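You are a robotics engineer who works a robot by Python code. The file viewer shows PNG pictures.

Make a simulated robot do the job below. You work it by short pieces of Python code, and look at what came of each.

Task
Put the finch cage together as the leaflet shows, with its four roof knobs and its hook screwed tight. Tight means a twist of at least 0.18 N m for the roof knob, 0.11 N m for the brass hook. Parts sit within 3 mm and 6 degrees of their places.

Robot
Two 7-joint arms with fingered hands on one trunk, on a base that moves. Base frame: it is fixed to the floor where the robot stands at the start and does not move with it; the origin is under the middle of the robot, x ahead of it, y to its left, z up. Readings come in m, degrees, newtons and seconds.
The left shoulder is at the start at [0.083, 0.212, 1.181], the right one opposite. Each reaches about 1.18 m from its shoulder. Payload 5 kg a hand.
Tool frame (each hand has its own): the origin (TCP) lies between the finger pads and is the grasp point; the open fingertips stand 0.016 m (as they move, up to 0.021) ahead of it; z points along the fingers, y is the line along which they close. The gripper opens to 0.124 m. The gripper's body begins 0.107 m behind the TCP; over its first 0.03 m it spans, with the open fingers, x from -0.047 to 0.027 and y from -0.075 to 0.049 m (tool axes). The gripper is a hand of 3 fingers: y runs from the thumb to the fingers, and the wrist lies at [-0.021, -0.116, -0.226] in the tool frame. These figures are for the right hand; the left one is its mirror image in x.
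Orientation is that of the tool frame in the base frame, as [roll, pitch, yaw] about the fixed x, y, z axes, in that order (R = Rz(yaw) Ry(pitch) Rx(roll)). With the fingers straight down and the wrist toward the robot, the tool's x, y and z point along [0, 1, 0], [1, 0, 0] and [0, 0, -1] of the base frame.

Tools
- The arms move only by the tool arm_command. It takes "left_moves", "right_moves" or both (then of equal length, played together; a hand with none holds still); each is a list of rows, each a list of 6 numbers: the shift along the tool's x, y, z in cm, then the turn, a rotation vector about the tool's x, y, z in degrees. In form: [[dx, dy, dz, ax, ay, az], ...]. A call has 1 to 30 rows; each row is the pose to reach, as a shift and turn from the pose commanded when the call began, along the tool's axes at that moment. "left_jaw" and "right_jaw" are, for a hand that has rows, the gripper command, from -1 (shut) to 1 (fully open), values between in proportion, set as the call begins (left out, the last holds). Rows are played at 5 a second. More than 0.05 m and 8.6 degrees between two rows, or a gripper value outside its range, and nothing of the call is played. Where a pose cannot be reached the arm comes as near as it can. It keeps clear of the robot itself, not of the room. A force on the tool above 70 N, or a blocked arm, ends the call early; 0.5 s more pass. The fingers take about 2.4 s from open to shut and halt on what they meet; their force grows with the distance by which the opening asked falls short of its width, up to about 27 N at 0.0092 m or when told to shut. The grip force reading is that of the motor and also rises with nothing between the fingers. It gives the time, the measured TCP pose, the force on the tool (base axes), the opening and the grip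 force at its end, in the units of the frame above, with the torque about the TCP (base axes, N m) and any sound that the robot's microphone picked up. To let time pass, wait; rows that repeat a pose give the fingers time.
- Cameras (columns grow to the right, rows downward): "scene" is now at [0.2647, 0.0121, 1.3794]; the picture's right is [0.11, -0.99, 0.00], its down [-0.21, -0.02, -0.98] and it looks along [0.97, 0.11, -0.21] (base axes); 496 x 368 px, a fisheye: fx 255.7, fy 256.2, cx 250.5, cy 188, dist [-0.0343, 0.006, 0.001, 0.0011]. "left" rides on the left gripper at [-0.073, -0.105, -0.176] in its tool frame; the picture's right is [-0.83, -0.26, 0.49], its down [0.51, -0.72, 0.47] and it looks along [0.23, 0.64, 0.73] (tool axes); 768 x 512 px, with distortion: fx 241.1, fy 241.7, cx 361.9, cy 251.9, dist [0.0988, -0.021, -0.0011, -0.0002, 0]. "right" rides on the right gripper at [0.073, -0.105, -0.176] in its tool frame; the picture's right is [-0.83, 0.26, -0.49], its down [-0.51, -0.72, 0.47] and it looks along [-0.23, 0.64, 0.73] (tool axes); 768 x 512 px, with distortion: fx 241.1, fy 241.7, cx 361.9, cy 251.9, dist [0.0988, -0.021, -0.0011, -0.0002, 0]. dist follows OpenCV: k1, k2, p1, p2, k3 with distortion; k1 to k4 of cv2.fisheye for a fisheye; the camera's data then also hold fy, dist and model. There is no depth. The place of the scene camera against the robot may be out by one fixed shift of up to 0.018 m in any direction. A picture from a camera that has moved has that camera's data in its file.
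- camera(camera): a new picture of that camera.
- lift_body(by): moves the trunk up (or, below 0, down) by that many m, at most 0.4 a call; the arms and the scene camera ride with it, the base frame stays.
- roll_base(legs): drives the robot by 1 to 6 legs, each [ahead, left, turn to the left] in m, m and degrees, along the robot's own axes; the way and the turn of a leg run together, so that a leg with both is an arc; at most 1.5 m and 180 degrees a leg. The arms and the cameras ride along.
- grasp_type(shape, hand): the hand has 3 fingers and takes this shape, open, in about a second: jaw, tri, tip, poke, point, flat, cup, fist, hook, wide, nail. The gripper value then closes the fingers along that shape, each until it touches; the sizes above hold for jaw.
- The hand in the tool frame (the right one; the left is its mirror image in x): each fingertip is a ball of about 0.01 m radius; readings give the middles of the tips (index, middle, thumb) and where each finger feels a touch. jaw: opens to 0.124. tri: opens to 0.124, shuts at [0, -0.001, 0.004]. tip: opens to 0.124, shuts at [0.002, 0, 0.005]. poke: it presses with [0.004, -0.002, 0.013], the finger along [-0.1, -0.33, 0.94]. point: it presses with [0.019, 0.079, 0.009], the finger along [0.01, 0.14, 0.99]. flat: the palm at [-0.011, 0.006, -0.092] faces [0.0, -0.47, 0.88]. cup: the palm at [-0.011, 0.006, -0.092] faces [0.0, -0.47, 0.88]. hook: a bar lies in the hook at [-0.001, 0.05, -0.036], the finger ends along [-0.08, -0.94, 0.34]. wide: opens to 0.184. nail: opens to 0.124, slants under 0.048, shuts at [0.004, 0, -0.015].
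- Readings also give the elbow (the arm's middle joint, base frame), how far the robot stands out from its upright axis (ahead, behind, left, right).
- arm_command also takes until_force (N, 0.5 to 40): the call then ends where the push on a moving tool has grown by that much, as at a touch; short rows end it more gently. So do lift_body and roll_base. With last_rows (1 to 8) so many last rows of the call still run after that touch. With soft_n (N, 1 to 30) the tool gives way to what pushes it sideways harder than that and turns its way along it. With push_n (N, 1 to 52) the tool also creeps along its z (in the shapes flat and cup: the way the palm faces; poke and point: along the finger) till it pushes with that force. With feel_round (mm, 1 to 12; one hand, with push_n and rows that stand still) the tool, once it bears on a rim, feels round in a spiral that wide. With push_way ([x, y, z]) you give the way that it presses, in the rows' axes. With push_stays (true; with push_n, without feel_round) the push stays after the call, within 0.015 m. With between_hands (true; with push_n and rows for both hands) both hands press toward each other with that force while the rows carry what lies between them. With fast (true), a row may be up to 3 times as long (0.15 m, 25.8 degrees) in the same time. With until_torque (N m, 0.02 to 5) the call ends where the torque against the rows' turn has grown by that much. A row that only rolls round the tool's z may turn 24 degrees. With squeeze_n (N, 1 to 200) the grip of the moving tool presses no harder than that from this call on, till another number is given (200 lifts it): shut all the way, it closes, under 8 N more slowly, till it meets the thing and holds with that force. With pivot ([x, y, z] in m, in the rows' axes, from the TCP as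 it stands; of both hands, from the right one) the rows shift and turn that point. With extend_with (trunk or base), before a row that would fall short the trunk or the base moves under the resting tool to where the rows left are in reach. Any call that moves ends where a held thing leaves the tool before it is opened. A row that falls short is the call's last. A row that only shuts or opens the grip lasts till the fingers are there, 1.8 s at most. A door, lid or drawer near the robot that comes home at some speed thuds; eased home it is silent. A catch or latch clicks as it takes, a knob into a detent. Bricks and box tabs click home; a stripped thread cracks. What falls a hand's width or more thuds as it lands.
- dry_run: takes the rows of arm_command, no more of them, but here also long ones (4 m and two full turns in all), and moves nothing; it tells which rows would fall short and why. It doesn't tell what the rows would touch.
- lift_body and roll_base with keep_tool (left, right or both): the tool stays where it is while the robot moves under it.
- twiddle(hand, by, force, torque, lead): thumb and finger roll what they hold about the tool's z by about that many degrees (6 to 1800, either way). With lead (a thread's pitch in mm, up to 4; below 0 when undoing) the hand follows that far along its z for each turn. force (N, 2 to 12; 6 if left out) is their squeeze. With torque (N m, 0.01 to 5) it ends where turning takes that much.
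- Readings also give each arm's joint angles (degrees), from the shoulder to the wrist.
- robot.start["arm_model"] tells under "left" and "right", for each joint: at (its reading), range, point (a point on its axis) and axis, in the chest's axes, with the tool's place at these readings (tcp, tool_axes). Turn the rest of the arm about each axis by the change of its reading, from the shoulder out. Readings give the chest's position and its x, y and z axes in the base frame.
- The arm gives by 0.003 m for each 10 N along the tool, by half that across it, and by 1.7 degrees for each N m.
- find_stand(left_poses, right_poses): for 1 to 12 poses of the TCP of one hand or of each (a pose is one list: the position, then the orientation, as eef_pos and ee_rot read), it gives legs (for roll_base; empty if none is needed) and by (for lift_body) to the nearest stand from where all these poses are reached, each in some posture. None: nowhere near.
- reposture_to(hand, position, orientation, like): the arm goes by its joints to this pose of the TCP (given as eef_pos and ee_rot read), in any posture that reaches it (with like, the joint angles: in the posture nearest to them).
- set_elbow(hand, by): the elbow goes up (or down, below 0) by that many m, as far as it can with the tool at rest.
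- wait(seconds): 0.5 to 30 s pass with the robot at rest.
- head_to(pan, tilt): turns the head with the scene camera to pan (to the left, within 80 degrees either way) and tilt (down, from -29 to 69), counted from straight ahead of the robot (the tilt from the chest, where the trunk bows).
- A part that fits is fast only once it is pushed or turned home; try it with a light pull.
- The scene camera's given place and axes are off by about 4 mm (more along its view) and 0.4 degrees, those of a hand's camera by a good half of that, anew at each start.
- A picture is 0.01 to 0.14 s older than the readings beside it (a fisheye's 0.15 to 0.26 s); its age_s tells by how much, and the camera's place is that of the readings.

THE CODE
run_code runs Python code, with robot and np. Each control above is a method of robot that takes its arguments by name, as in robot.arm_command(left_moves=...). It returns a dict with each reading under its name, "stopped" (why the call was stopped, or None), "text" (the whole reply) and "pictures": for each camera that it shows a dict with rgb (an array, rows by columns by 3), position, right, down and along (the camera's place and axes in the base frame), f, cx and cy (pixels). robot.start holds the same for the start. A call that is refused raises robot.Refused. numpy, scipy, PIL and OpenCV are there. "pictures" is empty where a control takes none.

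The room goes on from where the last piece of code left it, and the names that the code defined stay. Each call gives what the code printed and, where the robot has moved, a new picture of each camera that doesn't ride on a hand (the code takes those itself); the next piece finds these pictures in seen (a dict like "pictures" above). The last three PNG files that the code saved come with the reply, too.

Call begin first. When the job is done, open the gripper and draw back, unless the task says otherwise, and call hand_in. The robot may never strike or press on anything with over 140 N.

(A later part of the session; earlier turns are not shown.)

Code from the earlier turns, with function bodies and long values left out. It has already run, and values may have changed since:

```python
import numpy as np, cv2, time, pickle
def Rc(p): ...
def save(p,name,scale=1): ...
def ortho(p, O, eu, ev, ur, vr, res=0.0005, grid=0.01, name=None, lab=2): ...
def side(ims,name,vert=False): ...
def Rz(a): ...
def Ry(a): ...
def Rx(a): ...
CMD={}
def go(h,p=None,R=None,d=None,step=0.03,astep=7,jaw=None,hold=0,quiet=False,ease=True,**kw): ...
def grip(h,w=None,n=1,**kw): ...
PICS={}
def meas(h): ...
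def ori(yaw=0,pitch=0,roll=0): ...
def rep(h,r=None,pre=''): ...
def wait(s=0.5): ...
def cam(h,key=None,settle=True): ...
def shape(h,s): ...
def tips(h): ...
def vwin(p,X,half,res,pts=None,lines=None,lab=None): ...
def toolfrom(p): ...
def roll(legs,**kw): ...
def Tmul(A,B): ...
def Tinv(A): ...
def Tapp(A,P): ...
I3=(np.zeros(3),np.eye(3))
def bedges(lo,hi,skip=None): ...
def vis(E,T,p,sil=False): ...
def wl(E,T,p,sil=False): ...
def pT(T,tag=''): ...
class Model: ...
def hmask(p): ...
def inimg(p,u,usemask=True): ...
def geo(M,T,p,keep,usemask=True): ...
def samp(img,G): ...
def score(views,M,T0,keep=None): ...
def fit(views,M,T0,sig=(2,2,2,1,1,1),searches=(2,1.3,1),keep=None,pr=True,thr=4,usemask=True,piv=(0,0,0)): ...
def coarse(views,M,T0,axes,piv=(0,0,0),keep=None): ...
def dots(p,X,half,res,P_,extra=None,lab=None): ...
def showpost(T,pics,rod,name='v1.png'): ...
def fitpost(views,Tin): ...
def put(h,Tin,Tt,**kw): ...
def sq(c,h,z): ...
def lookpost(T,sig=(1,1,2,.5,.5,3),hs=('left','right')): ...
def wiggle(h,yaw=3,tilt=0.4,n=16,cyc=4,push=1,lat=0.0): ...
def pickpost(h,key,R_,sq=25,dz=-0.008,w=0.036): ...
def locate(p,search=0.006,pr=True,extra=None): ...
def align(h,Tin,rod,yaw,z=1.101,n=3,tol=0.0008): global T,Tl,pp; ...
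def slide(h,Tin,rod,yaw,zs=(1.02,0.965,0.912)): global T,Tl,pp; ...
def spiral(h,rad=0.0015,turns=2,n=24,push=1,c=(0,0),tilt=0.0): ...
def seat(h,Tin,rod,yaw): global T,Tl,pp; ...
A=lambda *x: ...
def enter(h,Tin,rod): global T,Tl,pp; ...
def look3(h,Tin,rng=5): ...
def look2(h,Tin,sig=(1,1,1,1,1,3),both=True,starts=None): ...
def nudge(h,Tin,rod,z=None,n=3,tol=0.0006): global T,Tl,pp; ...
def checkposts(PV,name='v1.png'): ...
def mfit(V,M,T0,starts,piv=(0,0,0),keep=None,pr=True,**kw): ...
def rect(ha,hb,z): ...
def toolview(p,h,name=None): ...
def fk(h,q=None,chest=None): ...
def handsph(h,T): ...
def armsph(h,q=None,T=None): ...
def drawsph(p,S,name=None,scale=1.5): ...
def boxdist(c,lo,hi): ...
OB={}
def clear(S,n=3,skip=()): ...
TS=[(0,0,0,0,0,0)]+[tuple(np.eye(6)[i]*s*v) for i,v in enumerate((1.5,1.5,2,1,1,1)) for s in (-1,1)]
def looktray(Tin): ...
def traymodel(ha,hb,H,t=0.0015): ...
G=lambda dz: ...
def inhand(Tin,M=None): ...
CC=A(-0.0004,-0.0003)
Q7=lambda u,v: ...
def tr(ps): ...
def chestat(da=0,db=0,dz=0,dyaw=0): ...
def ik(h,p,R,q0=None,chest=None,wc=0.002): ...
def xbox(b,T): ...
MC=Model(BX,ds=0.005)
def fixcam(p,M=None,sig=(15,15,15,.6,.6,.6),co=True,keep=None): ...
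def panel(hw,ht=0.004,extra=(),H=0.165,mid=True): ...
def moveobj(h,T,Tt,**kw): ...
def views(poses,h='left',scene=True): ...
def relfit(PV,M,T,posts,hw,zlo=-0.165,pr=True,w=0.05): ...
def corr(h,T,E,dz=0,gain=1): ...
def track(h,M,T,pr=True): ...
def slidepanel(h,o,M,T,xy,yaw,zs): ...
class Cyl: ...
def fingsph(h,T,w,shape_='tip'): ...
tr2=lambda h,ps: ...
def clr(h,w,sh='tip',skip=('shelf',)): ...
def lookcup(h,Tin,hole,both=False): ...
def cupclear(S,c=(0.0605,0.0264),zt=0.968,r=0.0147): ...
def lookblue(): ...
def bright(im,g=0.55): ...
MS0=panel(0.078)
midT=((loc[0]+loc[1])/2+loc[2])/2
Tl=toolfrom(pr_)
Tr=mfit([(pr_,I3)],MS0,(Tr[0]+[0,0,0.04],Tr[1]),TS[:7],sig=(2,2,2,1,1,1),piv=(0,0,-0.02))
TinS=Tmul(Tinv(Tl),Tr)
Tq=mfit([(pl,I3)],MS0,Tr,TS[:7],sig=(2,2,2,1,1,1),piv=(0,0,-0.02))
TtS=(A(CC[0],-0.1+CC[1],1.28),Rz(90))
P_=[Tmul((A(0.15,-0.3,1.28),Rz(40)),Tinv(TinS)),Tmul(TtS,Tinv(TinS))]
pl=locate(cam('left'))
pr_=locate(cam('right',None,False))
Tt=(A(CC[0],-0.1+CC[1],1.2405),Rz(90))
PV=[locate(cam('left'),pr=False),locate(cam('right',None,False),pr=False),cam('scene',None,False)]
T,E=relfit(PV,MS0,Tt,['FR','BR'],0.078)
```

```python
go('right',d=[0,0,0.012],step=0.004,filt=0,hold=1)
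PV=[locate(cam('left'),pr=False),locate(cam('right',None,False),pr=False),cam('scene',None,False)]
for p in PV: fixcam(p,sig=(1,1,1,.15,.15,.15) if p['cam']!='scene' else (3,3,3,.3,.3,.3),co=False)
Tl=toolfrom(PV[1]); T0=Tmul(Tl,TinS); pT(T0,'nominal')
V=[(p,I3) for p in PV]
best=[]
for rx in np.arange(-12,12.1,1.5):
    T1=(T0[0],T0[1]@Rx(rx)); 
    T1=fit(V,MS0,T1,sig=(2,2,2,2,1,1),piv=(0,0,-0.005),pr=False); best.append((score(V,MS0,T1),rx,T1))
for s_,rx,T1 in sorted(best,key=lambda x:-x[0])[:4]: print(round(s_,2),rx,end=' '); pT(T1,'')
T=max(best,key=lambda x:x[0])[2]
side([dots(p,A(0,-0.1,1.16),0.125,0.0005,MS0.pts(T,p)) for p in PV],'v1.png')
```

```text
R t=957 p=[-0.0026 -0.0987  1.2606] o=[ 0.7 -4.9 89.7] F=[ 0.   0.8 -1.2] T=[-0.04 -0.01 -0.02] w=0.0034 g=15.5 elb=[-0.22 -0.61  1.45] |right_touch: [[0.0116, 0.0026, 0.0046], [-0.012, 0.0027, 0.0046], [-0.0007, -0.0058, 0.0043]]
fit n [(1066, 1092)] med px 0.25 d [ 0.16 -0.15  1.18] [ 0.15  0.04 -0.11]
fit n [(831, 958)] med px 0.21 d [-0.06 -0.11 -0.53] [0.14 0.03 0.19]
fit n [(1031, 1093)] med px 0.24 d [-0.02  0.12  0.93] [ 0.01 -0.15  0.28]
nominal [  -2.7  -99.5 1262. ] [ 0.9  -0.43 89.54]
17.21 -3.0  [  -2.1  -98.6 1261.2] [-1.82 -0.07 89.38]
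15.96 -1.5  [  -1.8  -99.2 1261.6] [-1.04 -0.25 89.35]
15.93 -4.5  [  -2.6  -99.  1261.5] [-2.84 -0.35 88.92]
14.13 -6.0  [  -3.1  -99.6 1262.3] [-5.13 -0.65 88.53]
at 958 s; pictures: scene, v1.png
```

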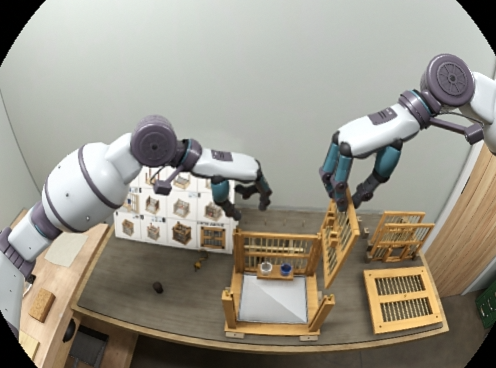

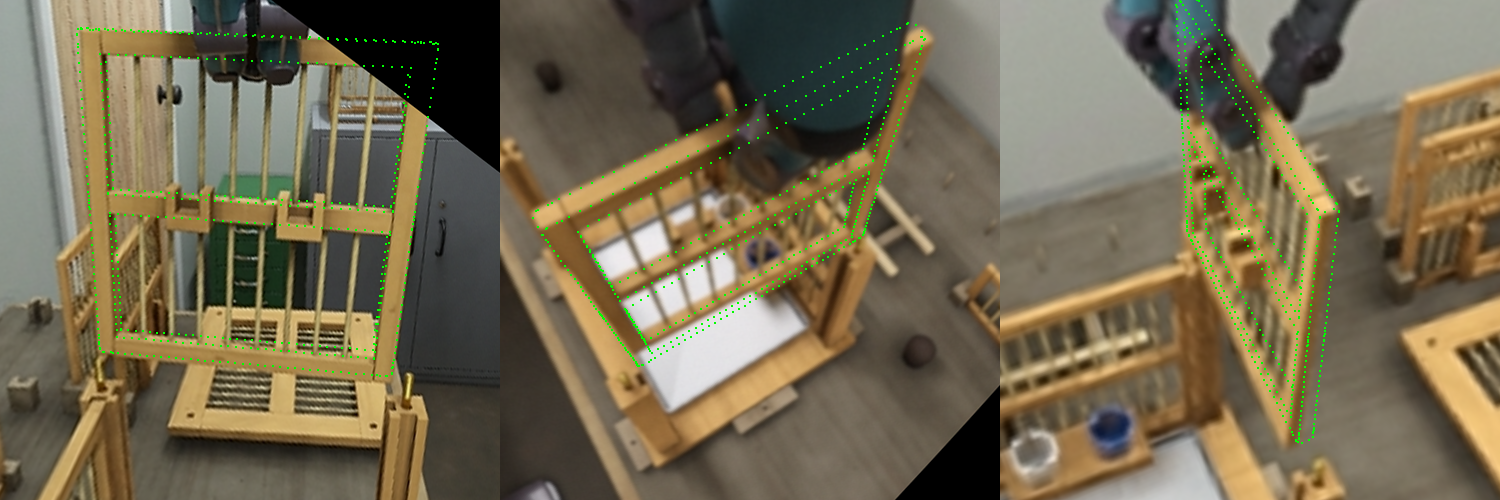

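```python
def widefit(V,M,T0,rxs=(-4,-2,0,2,4),rys=(-4,-2,0,2,4),piv=(0,0,-0.005),pr=True):
    best=[]
    for rx in rxs:
        for ry in rys:
            R1=T0[1]@Rx(rx)@Ry(ry); T1=(Tapp(T0,piv)-R1@np.array(piv),R1)
            T1=fit(V,M,T1,sig=(2,2,2,2,2,1),piv=piv,pr=False); best.append((score(V,M,T1),rx,ry,T1))
    best.sort(key=lambda x:-x[0])
    T=best[0][3]
    for i in range(2): T=fit(V,M,T,sig=(2,2,2,2,2,1),piv=piv,pr=False)
    if pr:
        for s_,rx,ry,T1 in best[:3]: print(round(s_,2),rx,ry,end=' '); pT(T1,'')
        pT(T,'final %.2f'%score(V,M,T))
    return T
T=widefit(V,MS0,T0,rxs=(-6,-4,-2,0),rys=(-5,-3.5,-2,0,2))
pT(Tmul(Tinv(Tl),T),'in'); pT(TinS,'in0')
side([dots(p,A(0,-0.1,1.16),0.125,0.0005,MS0.pts(T,p)) for p in PV],'v1.png')
side([vwin(PV[0],A(0,-0.1,1.255),0.04,0.00016)[0],vwin(PV[2],A(0,-0.1,1.255),0.04,0.00016)[0],vwin(PV[1],A(0,-0.1,1.255),0.04,0.00016)[0]],'v2.png')
```

```text
20.45 -4 -2  [  -2.  -100.1 1261.6] [-1.9  -2.5  88.03]
20.21 -2 -2  [  -1.9 -100.2 1261.5] [-1.56 -2.58 87.92]
18.76 -4 -3.5  [  -2.4  -99.2 1262. ] [-2.08 -2.82 89.46]
final 20.55 [  -1.8 -100.3 1261.5] [-1.72 -2.58 87.79]
in [-0.8 -1.1 -1.5] [177.5   -2.19  91.97]
in0 [ 0.1 -0.3 -1.9] [-179.74   -4.35   90.25]
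at 958 s; pictures: v1.png, v2.png
```

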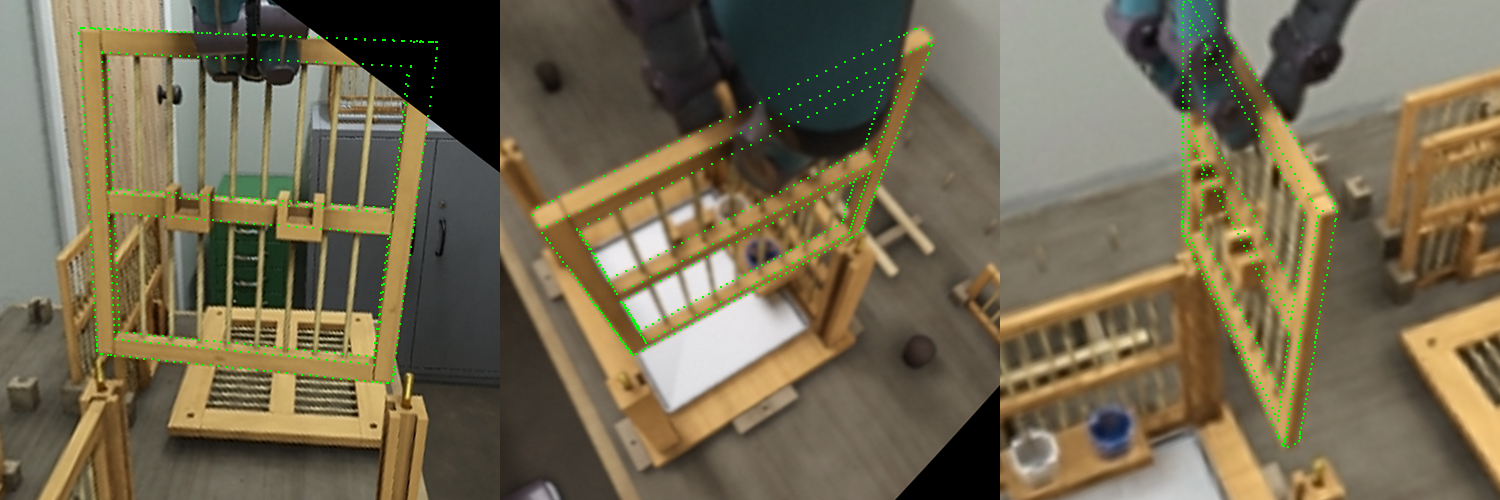

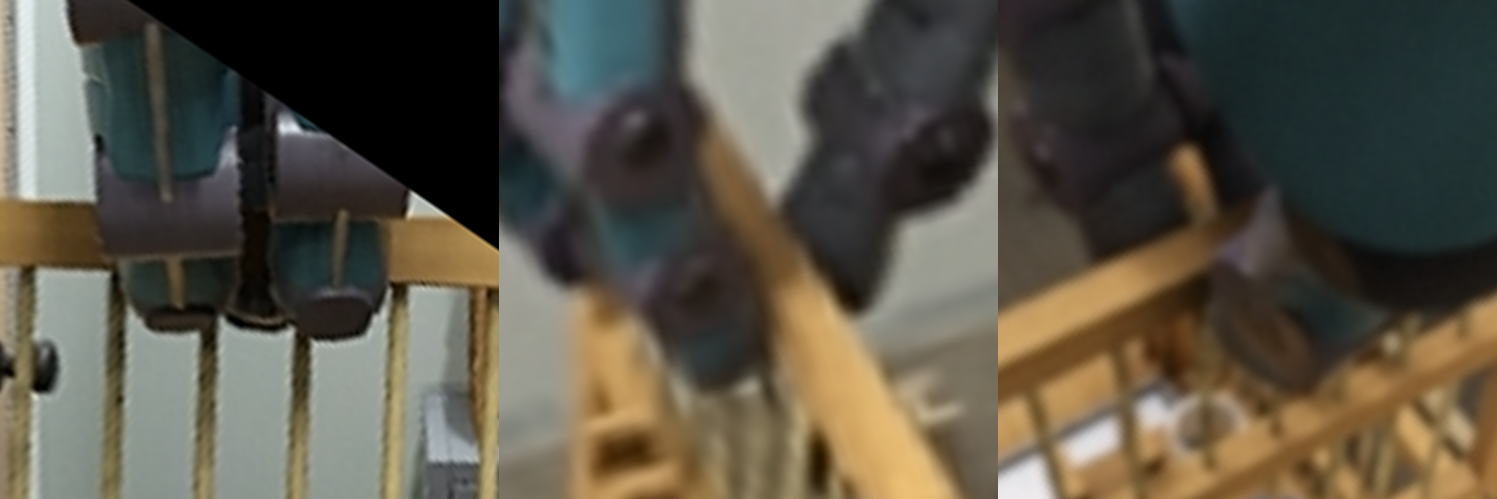

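```python
def views3():
    PV=[locate(cam('left'),pr=False),locate(cam('right',None,False),pr=False),cam('scene',None,False)]
    for p in PV:
        T_=fit([(p,I3)],MC,I3,sig=(1,1,1,.15,.15,.15) if p['cam']!='scene' else (3,3,3,.3,.3,.3),searches=(2,1.3,1,1),piv=(0,0,1.0),pr=False)
        Ti=Tinv(T_); R=Ti[1]@Rc(p); p['position']=Tapp(Ti,p['position']); p['right'],p['down'],p['along']=R.T
    return PV
Tt=(A(CC[0],-0.1+CC[1],1.266),Rz(90))
moveobj('right',T,Tt,step=0.004,astep=1,hold=2)
for i in range(2):
    PV=views3(); V=[(p,I3) for p in PV]; T=widefit(V,MS0,Tt,rxs=(-1.5,0,1.5),rys=(-1.5,0,1.5)); pT(Tmul(Tinv(toolfrom(PV[1])),T),'in')
    if i==0: wait(3)
side([dots(p,A(0,-0.1,1.16),0.125,0.0005,MS0.pts(T,p)) for p in PV],'v1.png')
```

```text
R t=959 p=[-0.0013 -0.0991  1.2643] o=[ 2.3 -2.4 91.9] F=[-0.5 -0.  -0.6] T=[ 0.01 -0.   -0.01] w=0.0034 g=16.3 elb=[-0.2  -0.6   1.45] |right_mean force: [0.2, -0.13, -0.51] |right_touch: [[0.0125, 0.0028, 0.0041], [-0.0117, 0.0025, 0.0042], [0.0, -0.0062, 0.0047]]
20.58 0 -1.5  [   0.3  -99.2 1265.8] [-0.28 -0.05 90.08]
20.56 0 0  [   0.2  -99.2 1265.9] [-0.34 -0.04 90.05]
20.54 -1.5 0  [   0.3  -99.2 1265.9] [-0.36 -0.06 90.09]
final 20.58 [   0.3  -99.2 1265.8] [-0.29 -0.04 90.07]
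in [-0.8 -1.5 -2.3] [177.49  -2.03  91.92]
20.41 0 -1.5  [   0.4  -99.2 1265.8] [-0.27 -0.07 90.11]
20.37 0 0  [   0.3  -99.3 1265.9] [-0.32 -0.06 90.06]
20.34 -1.5 -1.5  [   0.3  -99.2 1265.9] [-0.4  -0.08 90.14]
final 20.39 [   0.5  -99.3 1265.8] [-0.27 -0.07 90.1 ]
in [-0.7 -1.6 -2.4] [177.48  -2.    91.96]
at 963 s; pictures: scene, v1.png
```

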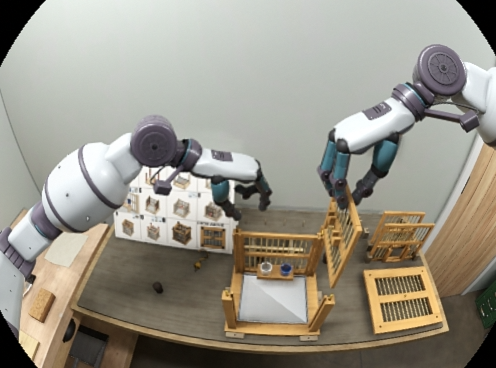

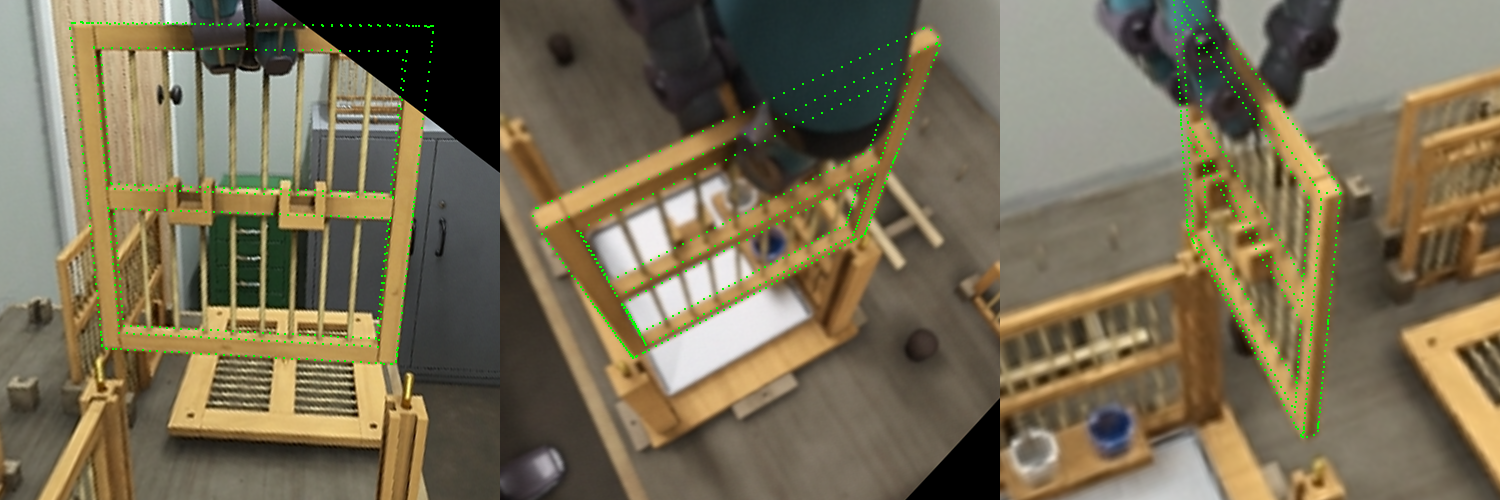

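```python
PICS['br']=PV[0]; TBR=T
ortho(PV[0],Tapp(T,(0.012,0,-0.08)),T[1][:,1],-T[1][:,2],(-0.05,0.05),(-0.02,0.02),0.0001,grid=0.005,name='v2.png')
Tt=(A(CC[0],-0.1+CC[1],1.240),Rz(90))
moveobj('right',T,Tt,step=0.004,until_force=2,hold=1)
PV=[locate(cam('left'),pr=False),locate(cam('right',None,False),pr=False),cam('scene',None,False)]
T,E=relfit(PV,MS0,Tt,['FR','BR'],0.078)
```

```text
R t=965 p=[-0.0005 -0.0996  1.2382] o=[ 2.3 -2.4 91.9] F=[ 0.1  0.5 -1.1] T=[-0.01  0.02 -0.02] w=0.0034 g=16.5 elb=[-0.2  -0.6   1.45] |right_touch: [[0.0119, 0.0022, 0.0039], [-0.0114, 0.0018, 0.0036], [-0.0008, -0.0053, 0.0045]]
fit n [(1065, 1092)] med px 0.25 d [ 0.22 -0.15  0.91] [ 0.12  0.04 -0.12]
fit n [(746, 892)] med px 0.25 d [ 0.3  -0.27  0.94] [ 0.36 -0.1  -0.2 ]
fit n [(1024, 1093)] med px 0.24 d [0.08 0.16 0.3 ] [-0.06  0.04  0.29]
score 20.01 fit n [(539, 556), (458, 492), (513, 584)] med px 0.26 d [-0.  0.  0.] [-0.01 -0.02 -0.  ]
panel [  -0.2 -100.3 1241. ] [ 0.04  0.36 89.94]
FR post top [ -85.5 -100.4 1070.7] corner [ -78.3 -101.3 1076. ] across -0.81  gap to groove floor 1.18  above 5.4
BR post top [  84.3  -99.9 1070.5] corner [  77.7 -101.4 1075.9] across -1.34  gap to groove floor 0.64  above 5.4
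at 966 s; pictures: scene, v2.png, v1.png
```

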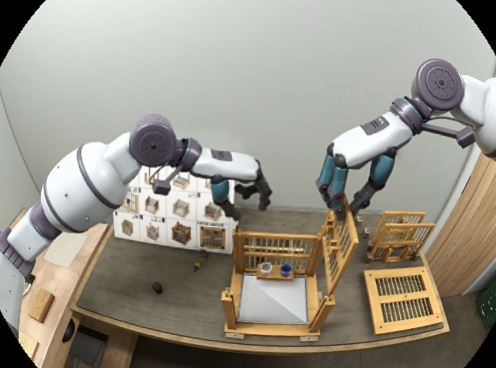

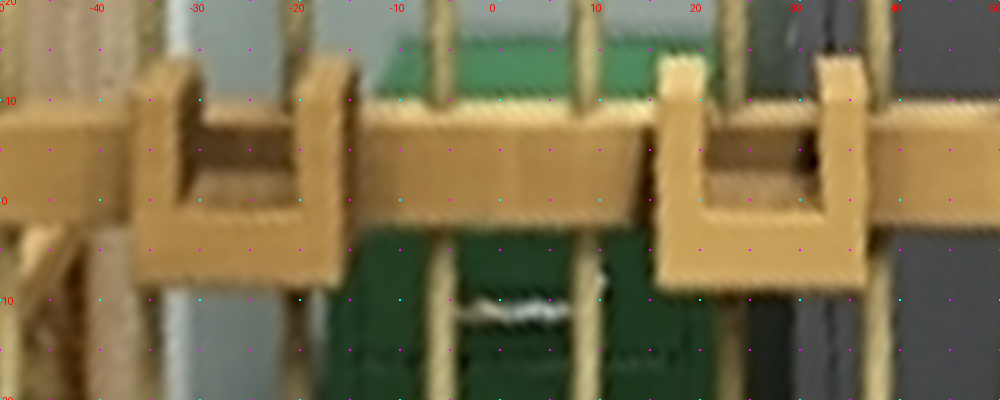

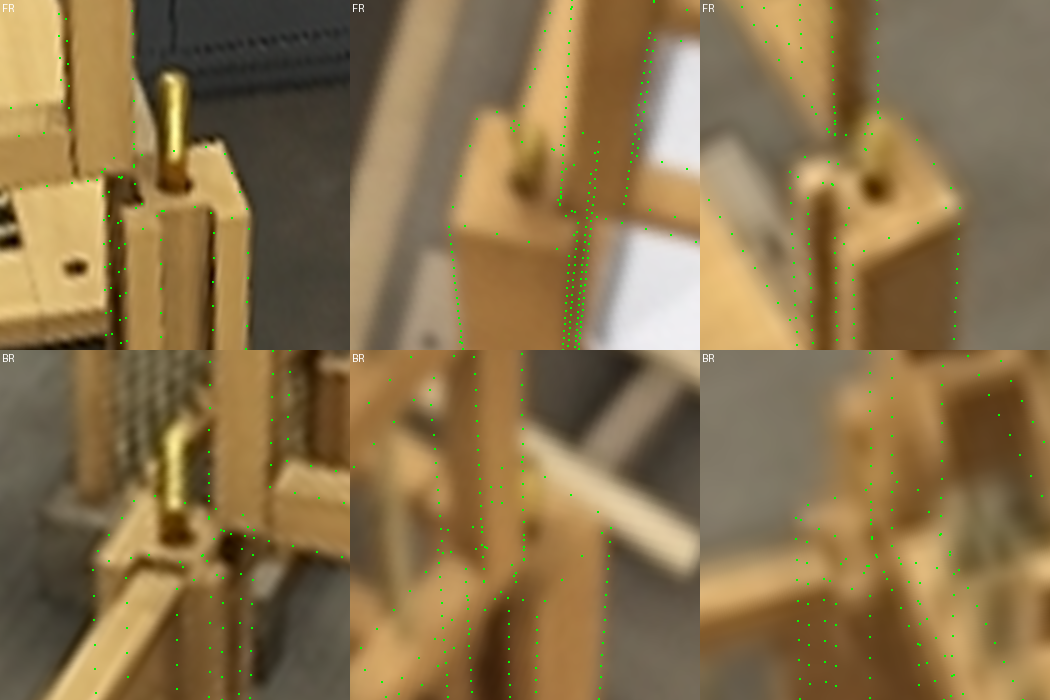

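```python
T=corr('right',T,E,dz=-0.0025)
PV=[locate(cam('left'),pr=False),locate(cam('right',None,False),pr=False),cam('scene',None,False)]
T,E=relfit(PV,MS0,T,['FR','BR'],0.078)
```

```text
corr [-0.27  1.07 -0.01] 0.18
fit n [(1062, 1092)] med px 0.25 d [ 0.15 -0.15  1.15] [ 0.15  0.04 -0.11]
fit n [(765, 892)] med px 0.22 d [-0.3  -0.14 -0.27] [ 0.07 -0.09 -0.06]
fit n [(1032, 1093)] med px 0.24 d [0.19 0.18 0.26] [-0.07 -0.09  0.3 ]
score 19.94 fit n [(539, 559), (464, 491), (514, 584)] med px 0.32 d [-0.02 -0.07 -0.01] [ 0.02 -0.01 -0.04]
panel [  -0.1  -99.6 1238.2] [-0.13  0.13 90.01]
FR post top [ -85.5 -100.4 1070.7] corner [ -77.8 -100.  1073. ] across 0.45  gap to groove floor 1.79  above 2.4
BR post top [  84.4 -100.1 1070.2] corner [  78.2 -100.  1073.4] across 0.25  gap to groove floor 0.18  above 3.2
at 967 s; pictures: scene, v1.png
```

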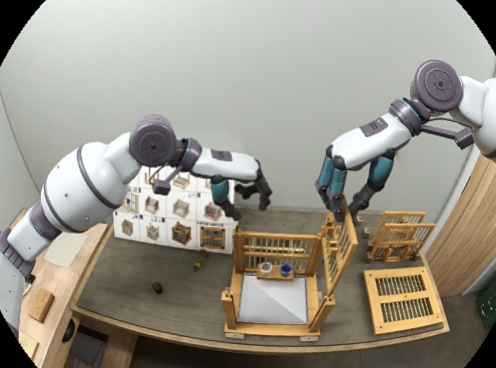

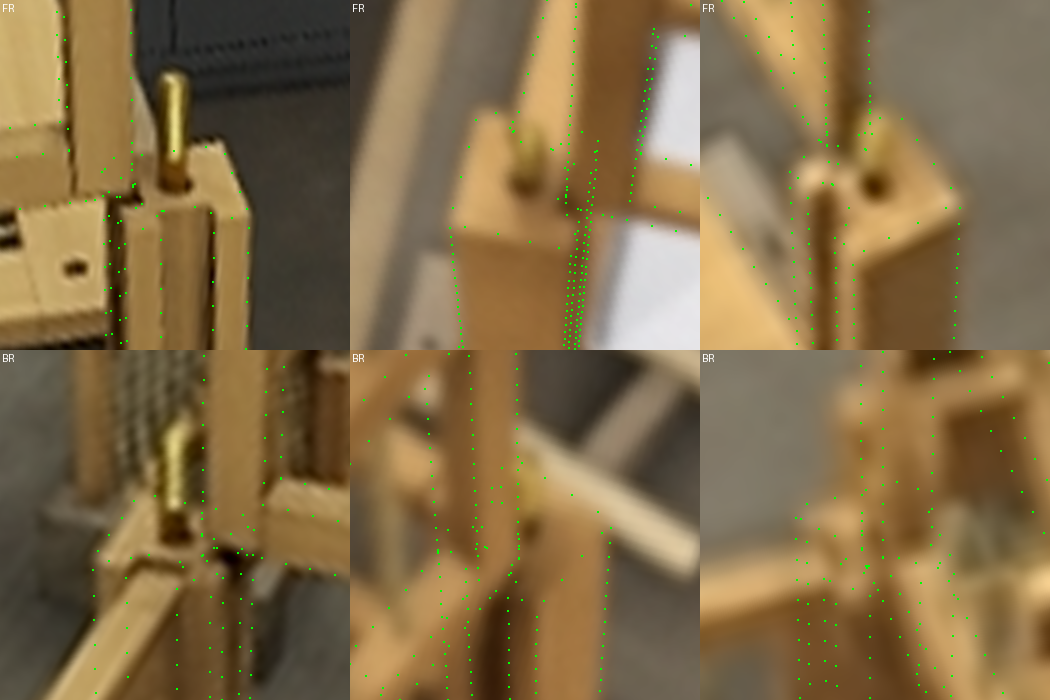

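```python
T=corr('right',T,E,gain=0.8)
p0=CMD['right'][0].copy()
r=go('right',d=[0,0,-0.012],step=0.0007,until_force=1.5,filt=0,ease=False)
T=(T[0]+CMD['right'][0]-p0,T[1])
PV=[locate(cam('left'),pr=False),locate(cam('right',None,False),pr=False),cam('scene',None,False)]
T,E=relfit(PV,MS0,T,['FR','BR'],0.078)
```

```text
corr [-0.8  -0.35 -0.  ] 0.07
R t=972 p=[-0.0034 -0.0993  1.224 ] o=[ 2.5 -2.2 91.9] F=[-0.2  0.  -1.1] T=[-0.01  0.03  0.  ] w=0.0034 g=15.6 elb=[-0.2  -0.6   1.44] |right_touch: [[0.0123, 0.0025, 0.0037], [-0.0123, 0.0016, 0.0042], [-0.0006, -0.006, 0.003]]
fit n [(1055, 1092)] med px 0.25 d [ 0.27 -0.02  0.63] [ 0.04  0.03 -0.15]
fit n [(751, 870)] med px 0.22 d [ 0.06  0.04 -1.13] [ 0.01 -0.06 -0.03]
fit n [(1030, 1093)] med px 0.24 d [0.13 0.09 0.29] [-0.08  0.03  0.27]
score 20.23 fit n [(554, 576), (466, 491), (518, 584)] med px 0.26 d [-0.   -0.02 -0.01] [-0.    0.01  0.  ]
panel [  -1.7  -99.9 1226. ] [-0.03  0.15 89.94]
FR post top [ -85.7 -100.4 1070.6] corner [ -79.6 -100.2 1061. ] across 0.37  gap to groove floor 0.07  above -9.6
BR post top [  84.4 -100.1 1070.2] corner [  76.4 -100.4 1061.1] across -0.06  gap to groove floor 1.99  above -9.1
at 972 s; pictures: scene, v1.png
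```

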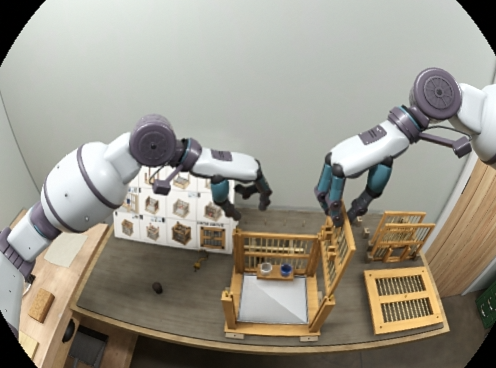

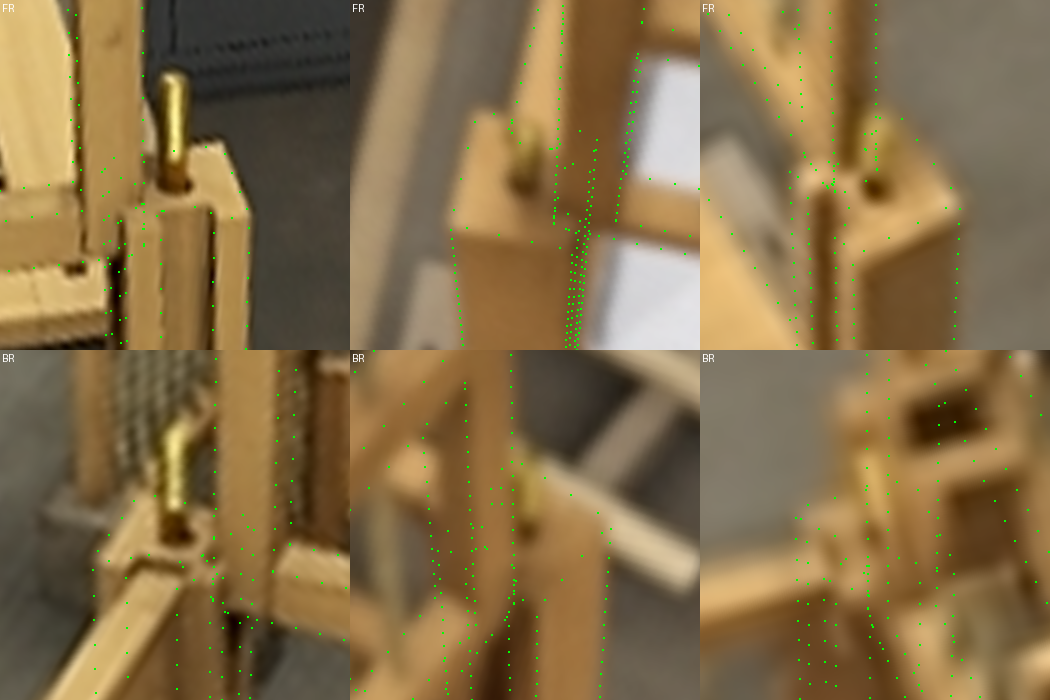

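```python
xyR=A(-0.0006,-0.1002)
T,PV,r=slidepanel('right','left',MS0,T,xyR,90,(1.18,1.13,1.08))
pT(T,'panel'); print(clr('right',0.005,'tri',skip=()))
```

```text
R t=975 p=[-0.0019 -0.0995  1.1782] o=[ 2.5 -2.2 91.9] F=[ 0.7 -0.5  0.4] T=[-0.   -0.01 -0.01] w=0.0036 g=15.9 elb=[-0.2  -0.59  1.42] |right_touch: [[0.0126, 0.0022, 0.0042], [-0.0119, 0.0024, 0.0045], [0.0001, -0.0053, 0.0036]]
panel [  -1.2 -100.6 1179.5] [ 0.29  0.07 90.3 ]
R t=978 p=[ 0.0002 -0.0999  1.1272] o=[ 2.5 -2.2 91.9] F=[ 0.5  0.3 -1.3] T=[-0.01  0.   -0.02] w=0.0036 g=16.0 elb=[-0.19 -0.6   1.4 ] |right_touch: [[0.0126, 0.0024, 0.0043], [-0.0126, 0.0016, 0.0043], [-0.0001, -0.0057, 0.0035]]
panel [  -0.1  -99.8 1130. ] [ 0.68  0.23 90.38]
R t=982 p=[-0.002  -0.0983  1.079 ] o=[ 2.5 -2.2 91.9] F=[-0.3  0.  -0.7] T=[-0.03  0.02  0.03] w=0.004 g=16.0 elb=[-0.19 -0.6   1.39] |right_touch: [[0.0117, 0.003, 0.0044], [-0.0132, 0.001, 0.0033], [0.0, -0.0061, 0.0042]]
panel [  -0.1 -100.8 1080.3] [ 0.31 -0.02 89.31]
panel [  -0.1 -100.8 1080.3] [ 0.31 -0.02 89.31]
[(0.05, 40, 'postFR'), (0.05, 41, 'postFR'), (0.05, 42, 'postFR')]
at 983 s; pictures: scene
```

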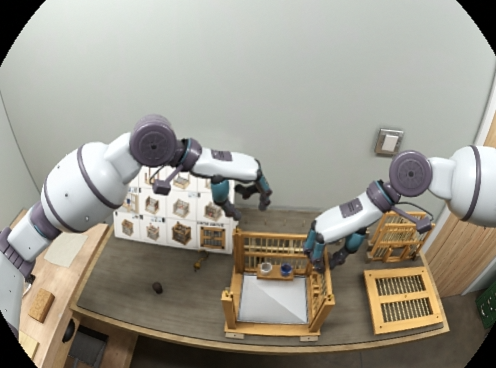

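```python
T,PV,r=slidepanel('right','left',MS0,T,xyR,90,(1.062,))
pT(T,'panel'); r=wait(1); rep('right',r)
save(cam('left'),'l.png',1.5)
```

```text
R t=985 p=[-0.003  -0.0987  1.0671] o=[ 2.5 -2.2 91.9] F=[0.2 0.5 2. ] T=[-0.01 -0.04  0.01] w=0.004 g=16.1 elb=[-0.19 -0.6   1.38] STOP:stopped in row 11 (right hand): the force on the tool changed by as much as was asked; the commanded pose now lies on the row's line, as far along as the tool got |right_touch: [[0.0117, 0.0034, 0.0037], [-0.0128, 0.0016, 0.0039], [-0.0001, -0.0061, 0.0043]] |stopped in row 11 (right hand): the force on the tool changed by as much as was asked; the commanded pose now lies on the row's line, as far along as the tool got
panel [  -0.9 -100.4 1069. ] [ 0.35  0.02 89.58]
panel [  -0.9 -100.4 1069. ] [ 0.35  0.02 89.58]
R t=987 p=[-0.003  -0.0986  1.0669] o=[ 2.5 -2.2 91.9] F=[ 0.7 -0.4 -0.5] T=[ 0.01  0.03 -0.01] w=0.005 g=15.8 elb=[-0.19 -0.6   1.38] |right_mean force: [0.12, 0.39, 0.7] |right_touch: [[0.012, 0.0029, 0.0038], [-0.0132, 0.0025, 0.0033], [-0.0005, -0.0057, 0.0037]]
at 987 s; pictures: scene, l.png
```

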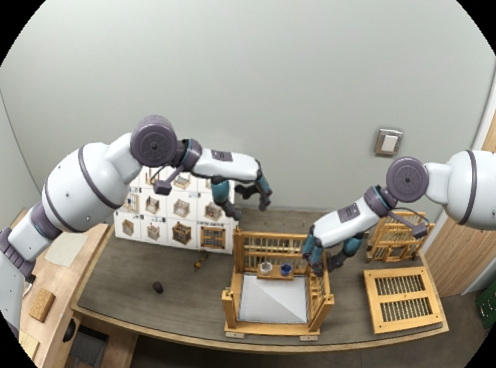

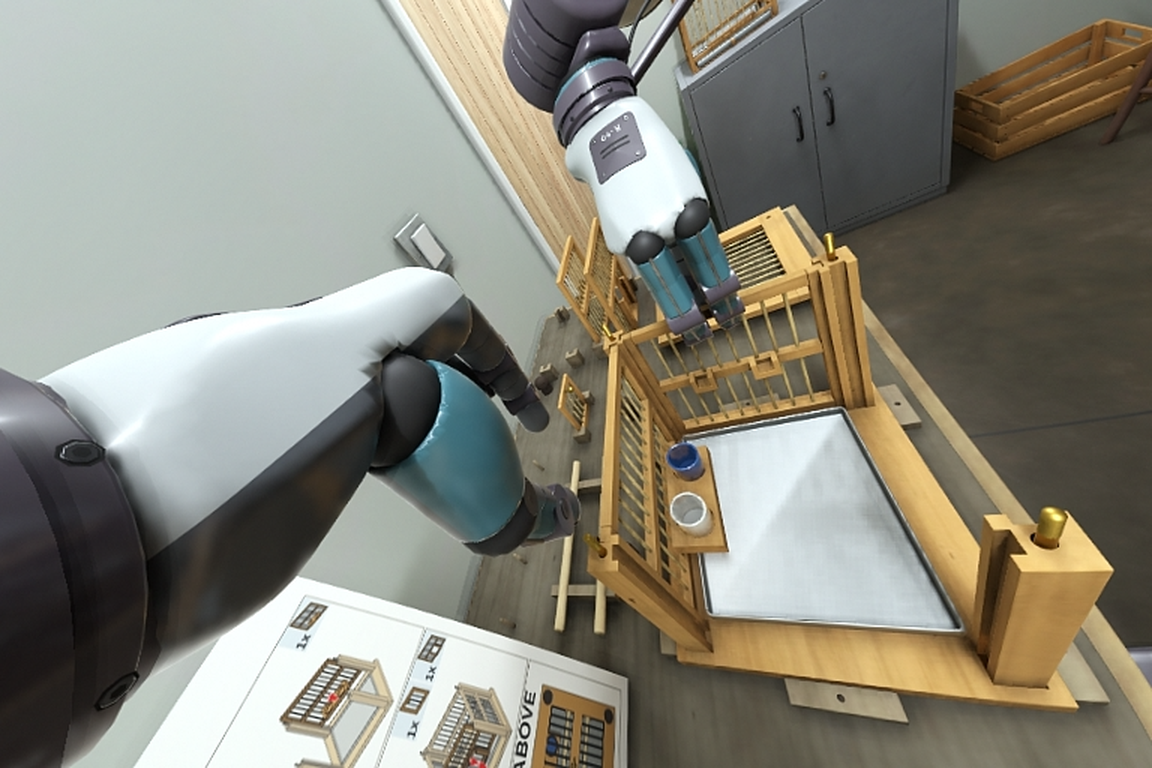

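```python
grip('right',0.024,2)
go('right',d=[0,0,0.04],step=0.008,until_force=4,quiet=True)
go('right',d=[-0.03,-0.1,0.04],quiet=True)
OB['sideR']=((-0.079,-0.1045,0.9),(0.079,-0.096,1.069)); OB['brR']=((-0.037,-0.096,0.98),(0.037,-0.088,1.0))
OB['rack']=((0.13,-0.49,0.89),(0.21,-0.295,1.058))
PL_=[(A(0.12,-0.1,1.2),ori(-30,4)),(A(0.193,-0.389,1.13),ori(0,4)),(A(0.193,-0.389,1.0535),ori(0,4)),(A(0.193,-0.389,1.28),ori(0,4)),(A(0.1,-0.15,1.28),ori(-45,4)),(A(0,0.1,1.28),ori(-90,4)),(A(0,0.1,1.067),ori(-90,4))]
q0=None
for T_ in PL_:
    q=ik('left',*T_,q0); q0=q[0]; print(np.round(q[0]),np.round(q[1:],4),clear(armsph('left',q[0],T_),2))
for T_ in [(A(-0.15,-0.55,1.15),ori(45,20)),(A(-0.1,-0.6,1.12),ori(70,20)),(A(-0.05,-0.7,1.12),ori(70,20))]:
    q=ik('right',*T_); print(np.round(q[0]),np.round(q[1:],4),clear(armsph('right',q[0],T_),2)); tr2('right',[T_])
```

```text
R t=989 p=[-0.003  -0.0986  1.0667] o=[ 2.5 -2.2 91.9] F=[ 0.8 -0.3  0.3] T=[-0.01  0.01  0.01] w=0.0247 g=0.1 elb=[-0.19 -0.6   1.38] |right_mean force: [0.1, 0.03, 0.4]
[109.  29. -88. 119.  60. -72.  65.] [ 0.     25.3366] [(0.185, 11, 'rodBR'), (0.198, 6, 'rodBR')]
[106. -14. -95.  73.  53. -85.  90.] [0.0002 8.6774] [(0.128, 6, 'switch'), (0.128, 7, 'switch')]
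[ 96. -14. -94.  71.  44. -85.  90.] [0.0002 8.5983] [(0.073, 11, 'rack'), (0.081, 6, 'rack')]
[121. -15. -94.  69.  69. -84.  86.] [0.0002 8.3068] [(0.146, 6, 'wall'), (0.146, 7, 'wall')]
[112.  25. -82. 114.  73. -68.  49.] [ 0.    30.222] [(0.224, 7, 'wall'), (0.246, 5, 'wall')]
[ 95.  56. -61. 124. 114. -72. -21.] [ 0.     19.9345] [(0.278, 7, 'rodBL'), (0.278, 11, 'rodBL')]
[ 73.  58. -65. 126.  96. -62. -29.] [ 0.0001 17.6549] [(0.077, 7, 'rodBL'), (0.089, 5, 'rodBL')]
[ 120.  126. -101.  119.  130.  -64.  -61.] [ 0.0001 20.6083] [(0.321, 11, 'roof'), (0.324, 7, 'rack')]
every row is in reach
[ 117.  109. -107.   97.  142.  -81.  -87.] [ 0.0001 21.9571] [(0.276, 7, 'rack'), (0.297, 6, 'rack')]
every row is in reach
[ 107.   98. -102.   75.  148.  -89.  -97.] [ 0.0002 15.8467] [(0.305, 7, 'rack'), (0.315, 6, 'rack')]
every row is in reach
at 993 s; pictures: scene
```

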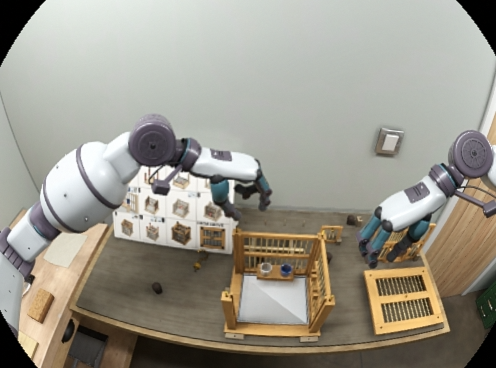

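```python
tr2('right',[(A(-0.08,-0.58,1.14),ori(60,20))])
go('right',A(-0.08,-0.58,1.14),ori(60,20))
go('left',A(0.09,0.05,1.2),ori(-60,10),quiet=True)
shape('left','tri'); grip('left',0.022,2,squeeze_n=16)
tr2('left',PL_[:4])
go('left',*PL_[0],quiet=True)
tr2('left',PL_[1:4])
```

```text
every row is in reach
R t=996 p=[-0.0782 -0.5818  1.1421] o=[  0.1 -19.9  60.3] F=[ 1.1 -0.   0.1] T=[-0.01  0.   -0.02] w=0.0255 g=0.0 elb=[-0.58 -0.66  1.31]
L t=998 p=[0.0912 0.0494 1.2006] o=[  0.3 -10.  -60.3] F=[ 0.3 -0.7 -0.5] T=[ 0.01 -0.01  0.  ] w=0.1146 g=0.1 elb=[-0.13  0.55  1.21]
L t=1001 p=[0.0911 0.0494 1.2006] o=[  0.3 -10.  -60.3] F=[ 0.1 -0.8  0.3] T=[0.   0.03 0.02] w=0.0215 g=0.2 elb=[-0.13  0.55  1.21] |left_mean force: [-0.14, -0.11, 0.14]
every row is in reach
every row is in reach
at 1003 s; pictures: scene
```

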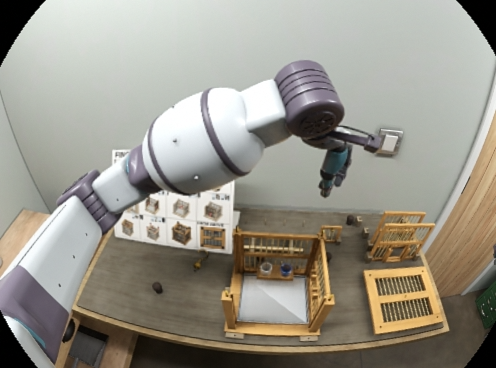

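```python
go('left',A(0.193,-0.389,1.16),ori(0,4),step=0.025); print(clr('left',0.022,'tri',skip=()))
go('left',A(0.193,-0.389,1.085),ori(0,4),step=0.015,until_force=4); print(clr('left',0.022,'tri',skip=()))
pl=cam('left'); pr_=locate(cam('right',None,False)); Tl=toolfrom(pl); pT(Tl,'tool')
tp=tips('left'); m=meas('left'); loc=(tp-m[0])@m[1]; print(np.round(loc,4)); midL=((loc[0]+loc[1])/2+loc[2])/2
Tr=mfit([(pl,I3)],MS0,(A(0.193,-0.3895,1.056),np.eye(3)),TS,sig=(2,2,2,.5,.5,.5),piv=(0,0,-0.02)); pT(Tr,'panel'); print((Tapp(Tl,midL)-Tr[0])*1000)
side([dots(pl,A(0.193,-0.39,1.02),0.1,0.00033,np.vstack([MS0.pts(Tr,pl),tp])),dots(pr_,A(0.193,-0.39,1.02),0.12,0.0004,np.vstack([MS0.pts(Tr,pr_),tp]))],'v1.png')
```

```text
L t=1007 p=[ 0.196  -0.3875  1.1586] o=[ 0.1 -3.8  0.3] F=[ 0.4 -0.5 -0.4] T=[-0.03  0.02 -0.02] w=0.0211 g=0.1 elb=[-0.    0.07  1.35]
[(0.085, 32, 'rack'), (0.087, 42, 'rack'), (0.087, 52, 'rack')]
L t=1010 p=[ 0.1928 -0.3894  1.084 ] o=[ 0.2 -4.   0.1] F=[ 0.2  0.4 -0.5] T=[0.   0.02 0.  ] w=0.0211 g=0.0 elb=[-0.    0.07  1.31]
[(0.01, 32, 'rack'), (0.012, 42, 'rack'), (0.012, 52, 'rack')]
loc right [('h1', 0.2), ('h3', 0.2)] [ 0.4 -0.1  0.3] [-0.02  0.22  0.08]
tool [ 191.8 -389.3 1085.7] [176.09  -0.28  90.12]
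[[-0.0121  0.0212  0.0051]
 [ 0.0122  0.0214  0.0054]
 [ 0.0001 -0.0223  0.0043]]
score 5.93 fit n [(401, 450)] med px 0.13 d [ 0.03 -0.   -0.04] [ 0.02 -0.01  0.02]
panel [ 193.6 -390.6 1056. ] [0.16 0.04 0.04]
[-1.9841  1.3948 24.9923]
at 1011 s; pictures: scene, v1.png
```

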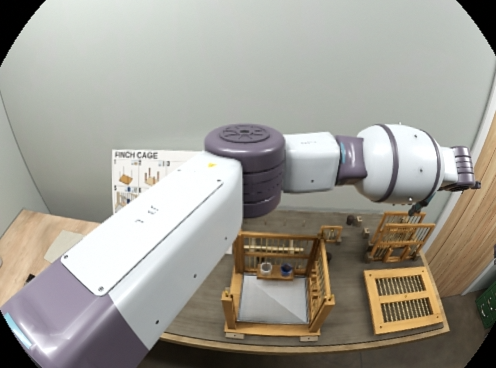

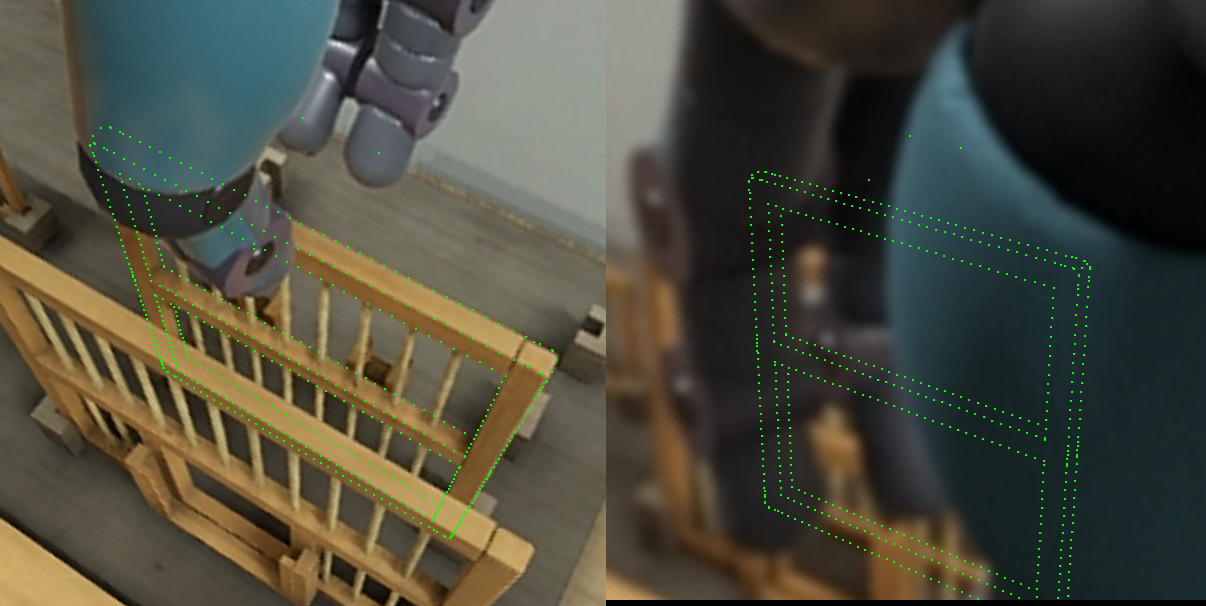

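```python
grip('left',0.017,2)
r=go('left',d=[0.002,-0.0014,-0.018],step=0.005,until_force=3,filt=0)
def rel_to_panel(h,M,Tr,mid):
    p=cam(h); Tl=toolfrom(p); Tr=mfit([(p,I3)],M,Tr,TS[:7],sig=(2,2,2,.3,.3,.5),piv=(0,0,-0.02),pr=False); e=Tapp(Tl,mid)-Tr[0]; pT(Tr,'panel'); pT(Tl,'tool'); print('mid-panel',np.round(e*1000,2)); return p,Tl,Tr,e
pl,Tl,Tr,e=rel_to_panel('left',MS0,Tr,midL)
r=go('left',d=A(0,0,-0.005)-e,step=0.003,until_force=3,filt=0)
pl,Tl,Tr,e=rel_to_panel('left',MS0,Tr,midL)
side([dots(pl,A(0.18,-0.39,1.04),0.07,0.0002,MS0.pts(Tr,pl))],'v1.png')
```

```text
L t=1012 p=[ 0.1926 -0.3893  1.0841] o=[ 0.2 -4.   0.2] F=[-0.3 -0.8 -0.6] T=[ 0.    0.02 -0.03] w=0.0164 g=0.0 elb=[-0.    0.07  1.31] |left_mean force: [-0.11, -0.14, -0.03]
L t=1013 p=[ 0.1946 -0.3902  1.0661] o=[ 0.2 -4.   0.2] F=[ 0.3  0.3 -1.2] T=[ 0.01 -0.02  0.01] w=0.0162 g=0.1 elb=[-0.    0.07  1.3 ]
panel [ 194.5 -390.9 1055.4] [-0.01 -0.03  0.03]
tool [ 195.2 -390.3 1066.8] [176.05  -0.19  90.17]
mid-panel [0.48 0.68 6.59]
L t=1016 p=[ 0.1941 -0.3907  1.055 ] o=[ 0.2 -4.   0.2] F=[-0.1  0.3  0.4] T=[-0.02 -0.04  0.  ] w=0.0162 g=0.1 elb=[-0.01  0.06  1.29]
panel [ 195.5 -389.6 1055.1] [0.18 0.18 0.09]
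tool [ 195.5 -389.4 1055. ] [176.12  -0.23  90.12]
mid-panel [-0.17  0.26 -4.82]
at 1016 s; pictures: scene, v1.png
```

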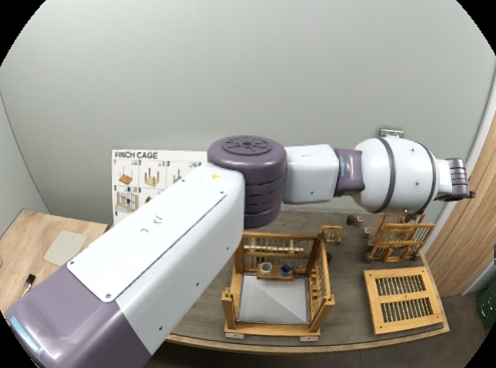

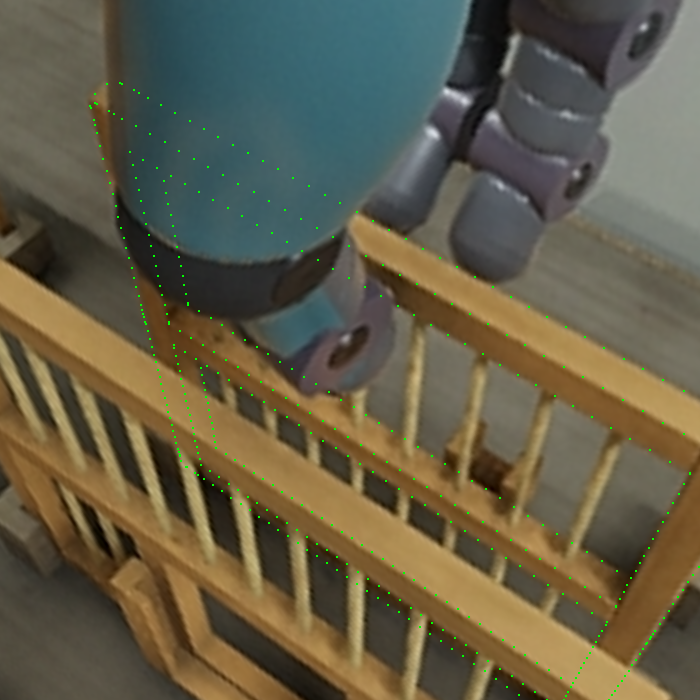

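```python
r=go('left',d=[0,0,-0.0005],quiet=True,filt=0)
r=grip('left',None,3,squeeze_n=16)
r=go('left',d=[0,0,0.04],step=0.004,until_force=6,filt=0,hold=1)
pl=cam('left'); Tl=toolfrom(pl); Tr=widefit([(pl,I3)],MS0,(Tr[0]+[0,0,0.04],Tr[1]),rxs=(-2,0,2),rys=(-2,0,2))
TinS=Tmul(Tinv(Tl),Tr); pT(TinS,'in')
wait(2); pl=cam('left'); Tl=toolfrom(pl); Tr=widefit([(pl,I3)],MS0,Tr,rxs=(0,),rys=(0,),pr=False); TinS=Tmul(Tinv(Tl),Tr); pT(TinS,'in')
side([dots(pl,A(0.19,-0.39,1.06),0.1,0.00028,MS0.pts(Tr,pl))],'v1.png')
```

```text
L t=1018 p=[ 0.1938 -0.3909  1.0546] o=[ 0.2 -4.   0.1] F=[1.  0.2 0.7] T=[0.03 0.03 0.  ] w=0.0024 g=15.8 elb=[-0.01  0.06  1.29] |left_mean force: [-0.1, -0.32, 0.3] |left_touch: [[-0.0111, 0.0045, 0.0039], [0.0118, 0.0044, 0.0051], [0.0004, -0.0043, 0.004]]
L t=1020 p=[ 0.1934 -0.39    1.0937] o=[ 0.2 -4.   0.2] F=[-0.7 -0.2 -1.2] T=[-0.03 -0.01  0.  ] w=0.0011 g=16.2 elb=[-0.    0.07  1.31] |left_touch: [[-0.0127, 0.0041, 0.0051], [0.0122, 0.003, 0.0056], [-0.0002, -0.0043, 0.0038]]
6.4 0 0  [ 194.3 -390.2 1097.4] [-0.32  0.29  0.33]
6.18 -2 -2  [ 200.8 -389.7 1087.3] [-0.78 -0.48  1.1 ]
6.15 -2 0  [ 197.7 -390.2 1092.6] [-0.32  0.83  1.02]
final 6.24 [ 194.4 -390.  1097.1] [-0.52  0.09  1.01]
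in [ 0.3  0.6 -2.5] [179.31  -4.04  89.21]
in [ 0.8 -2.1 -9. ] [179.35  -3.91  90.12]
at 1023 s; pictures: scene, v1.png
```

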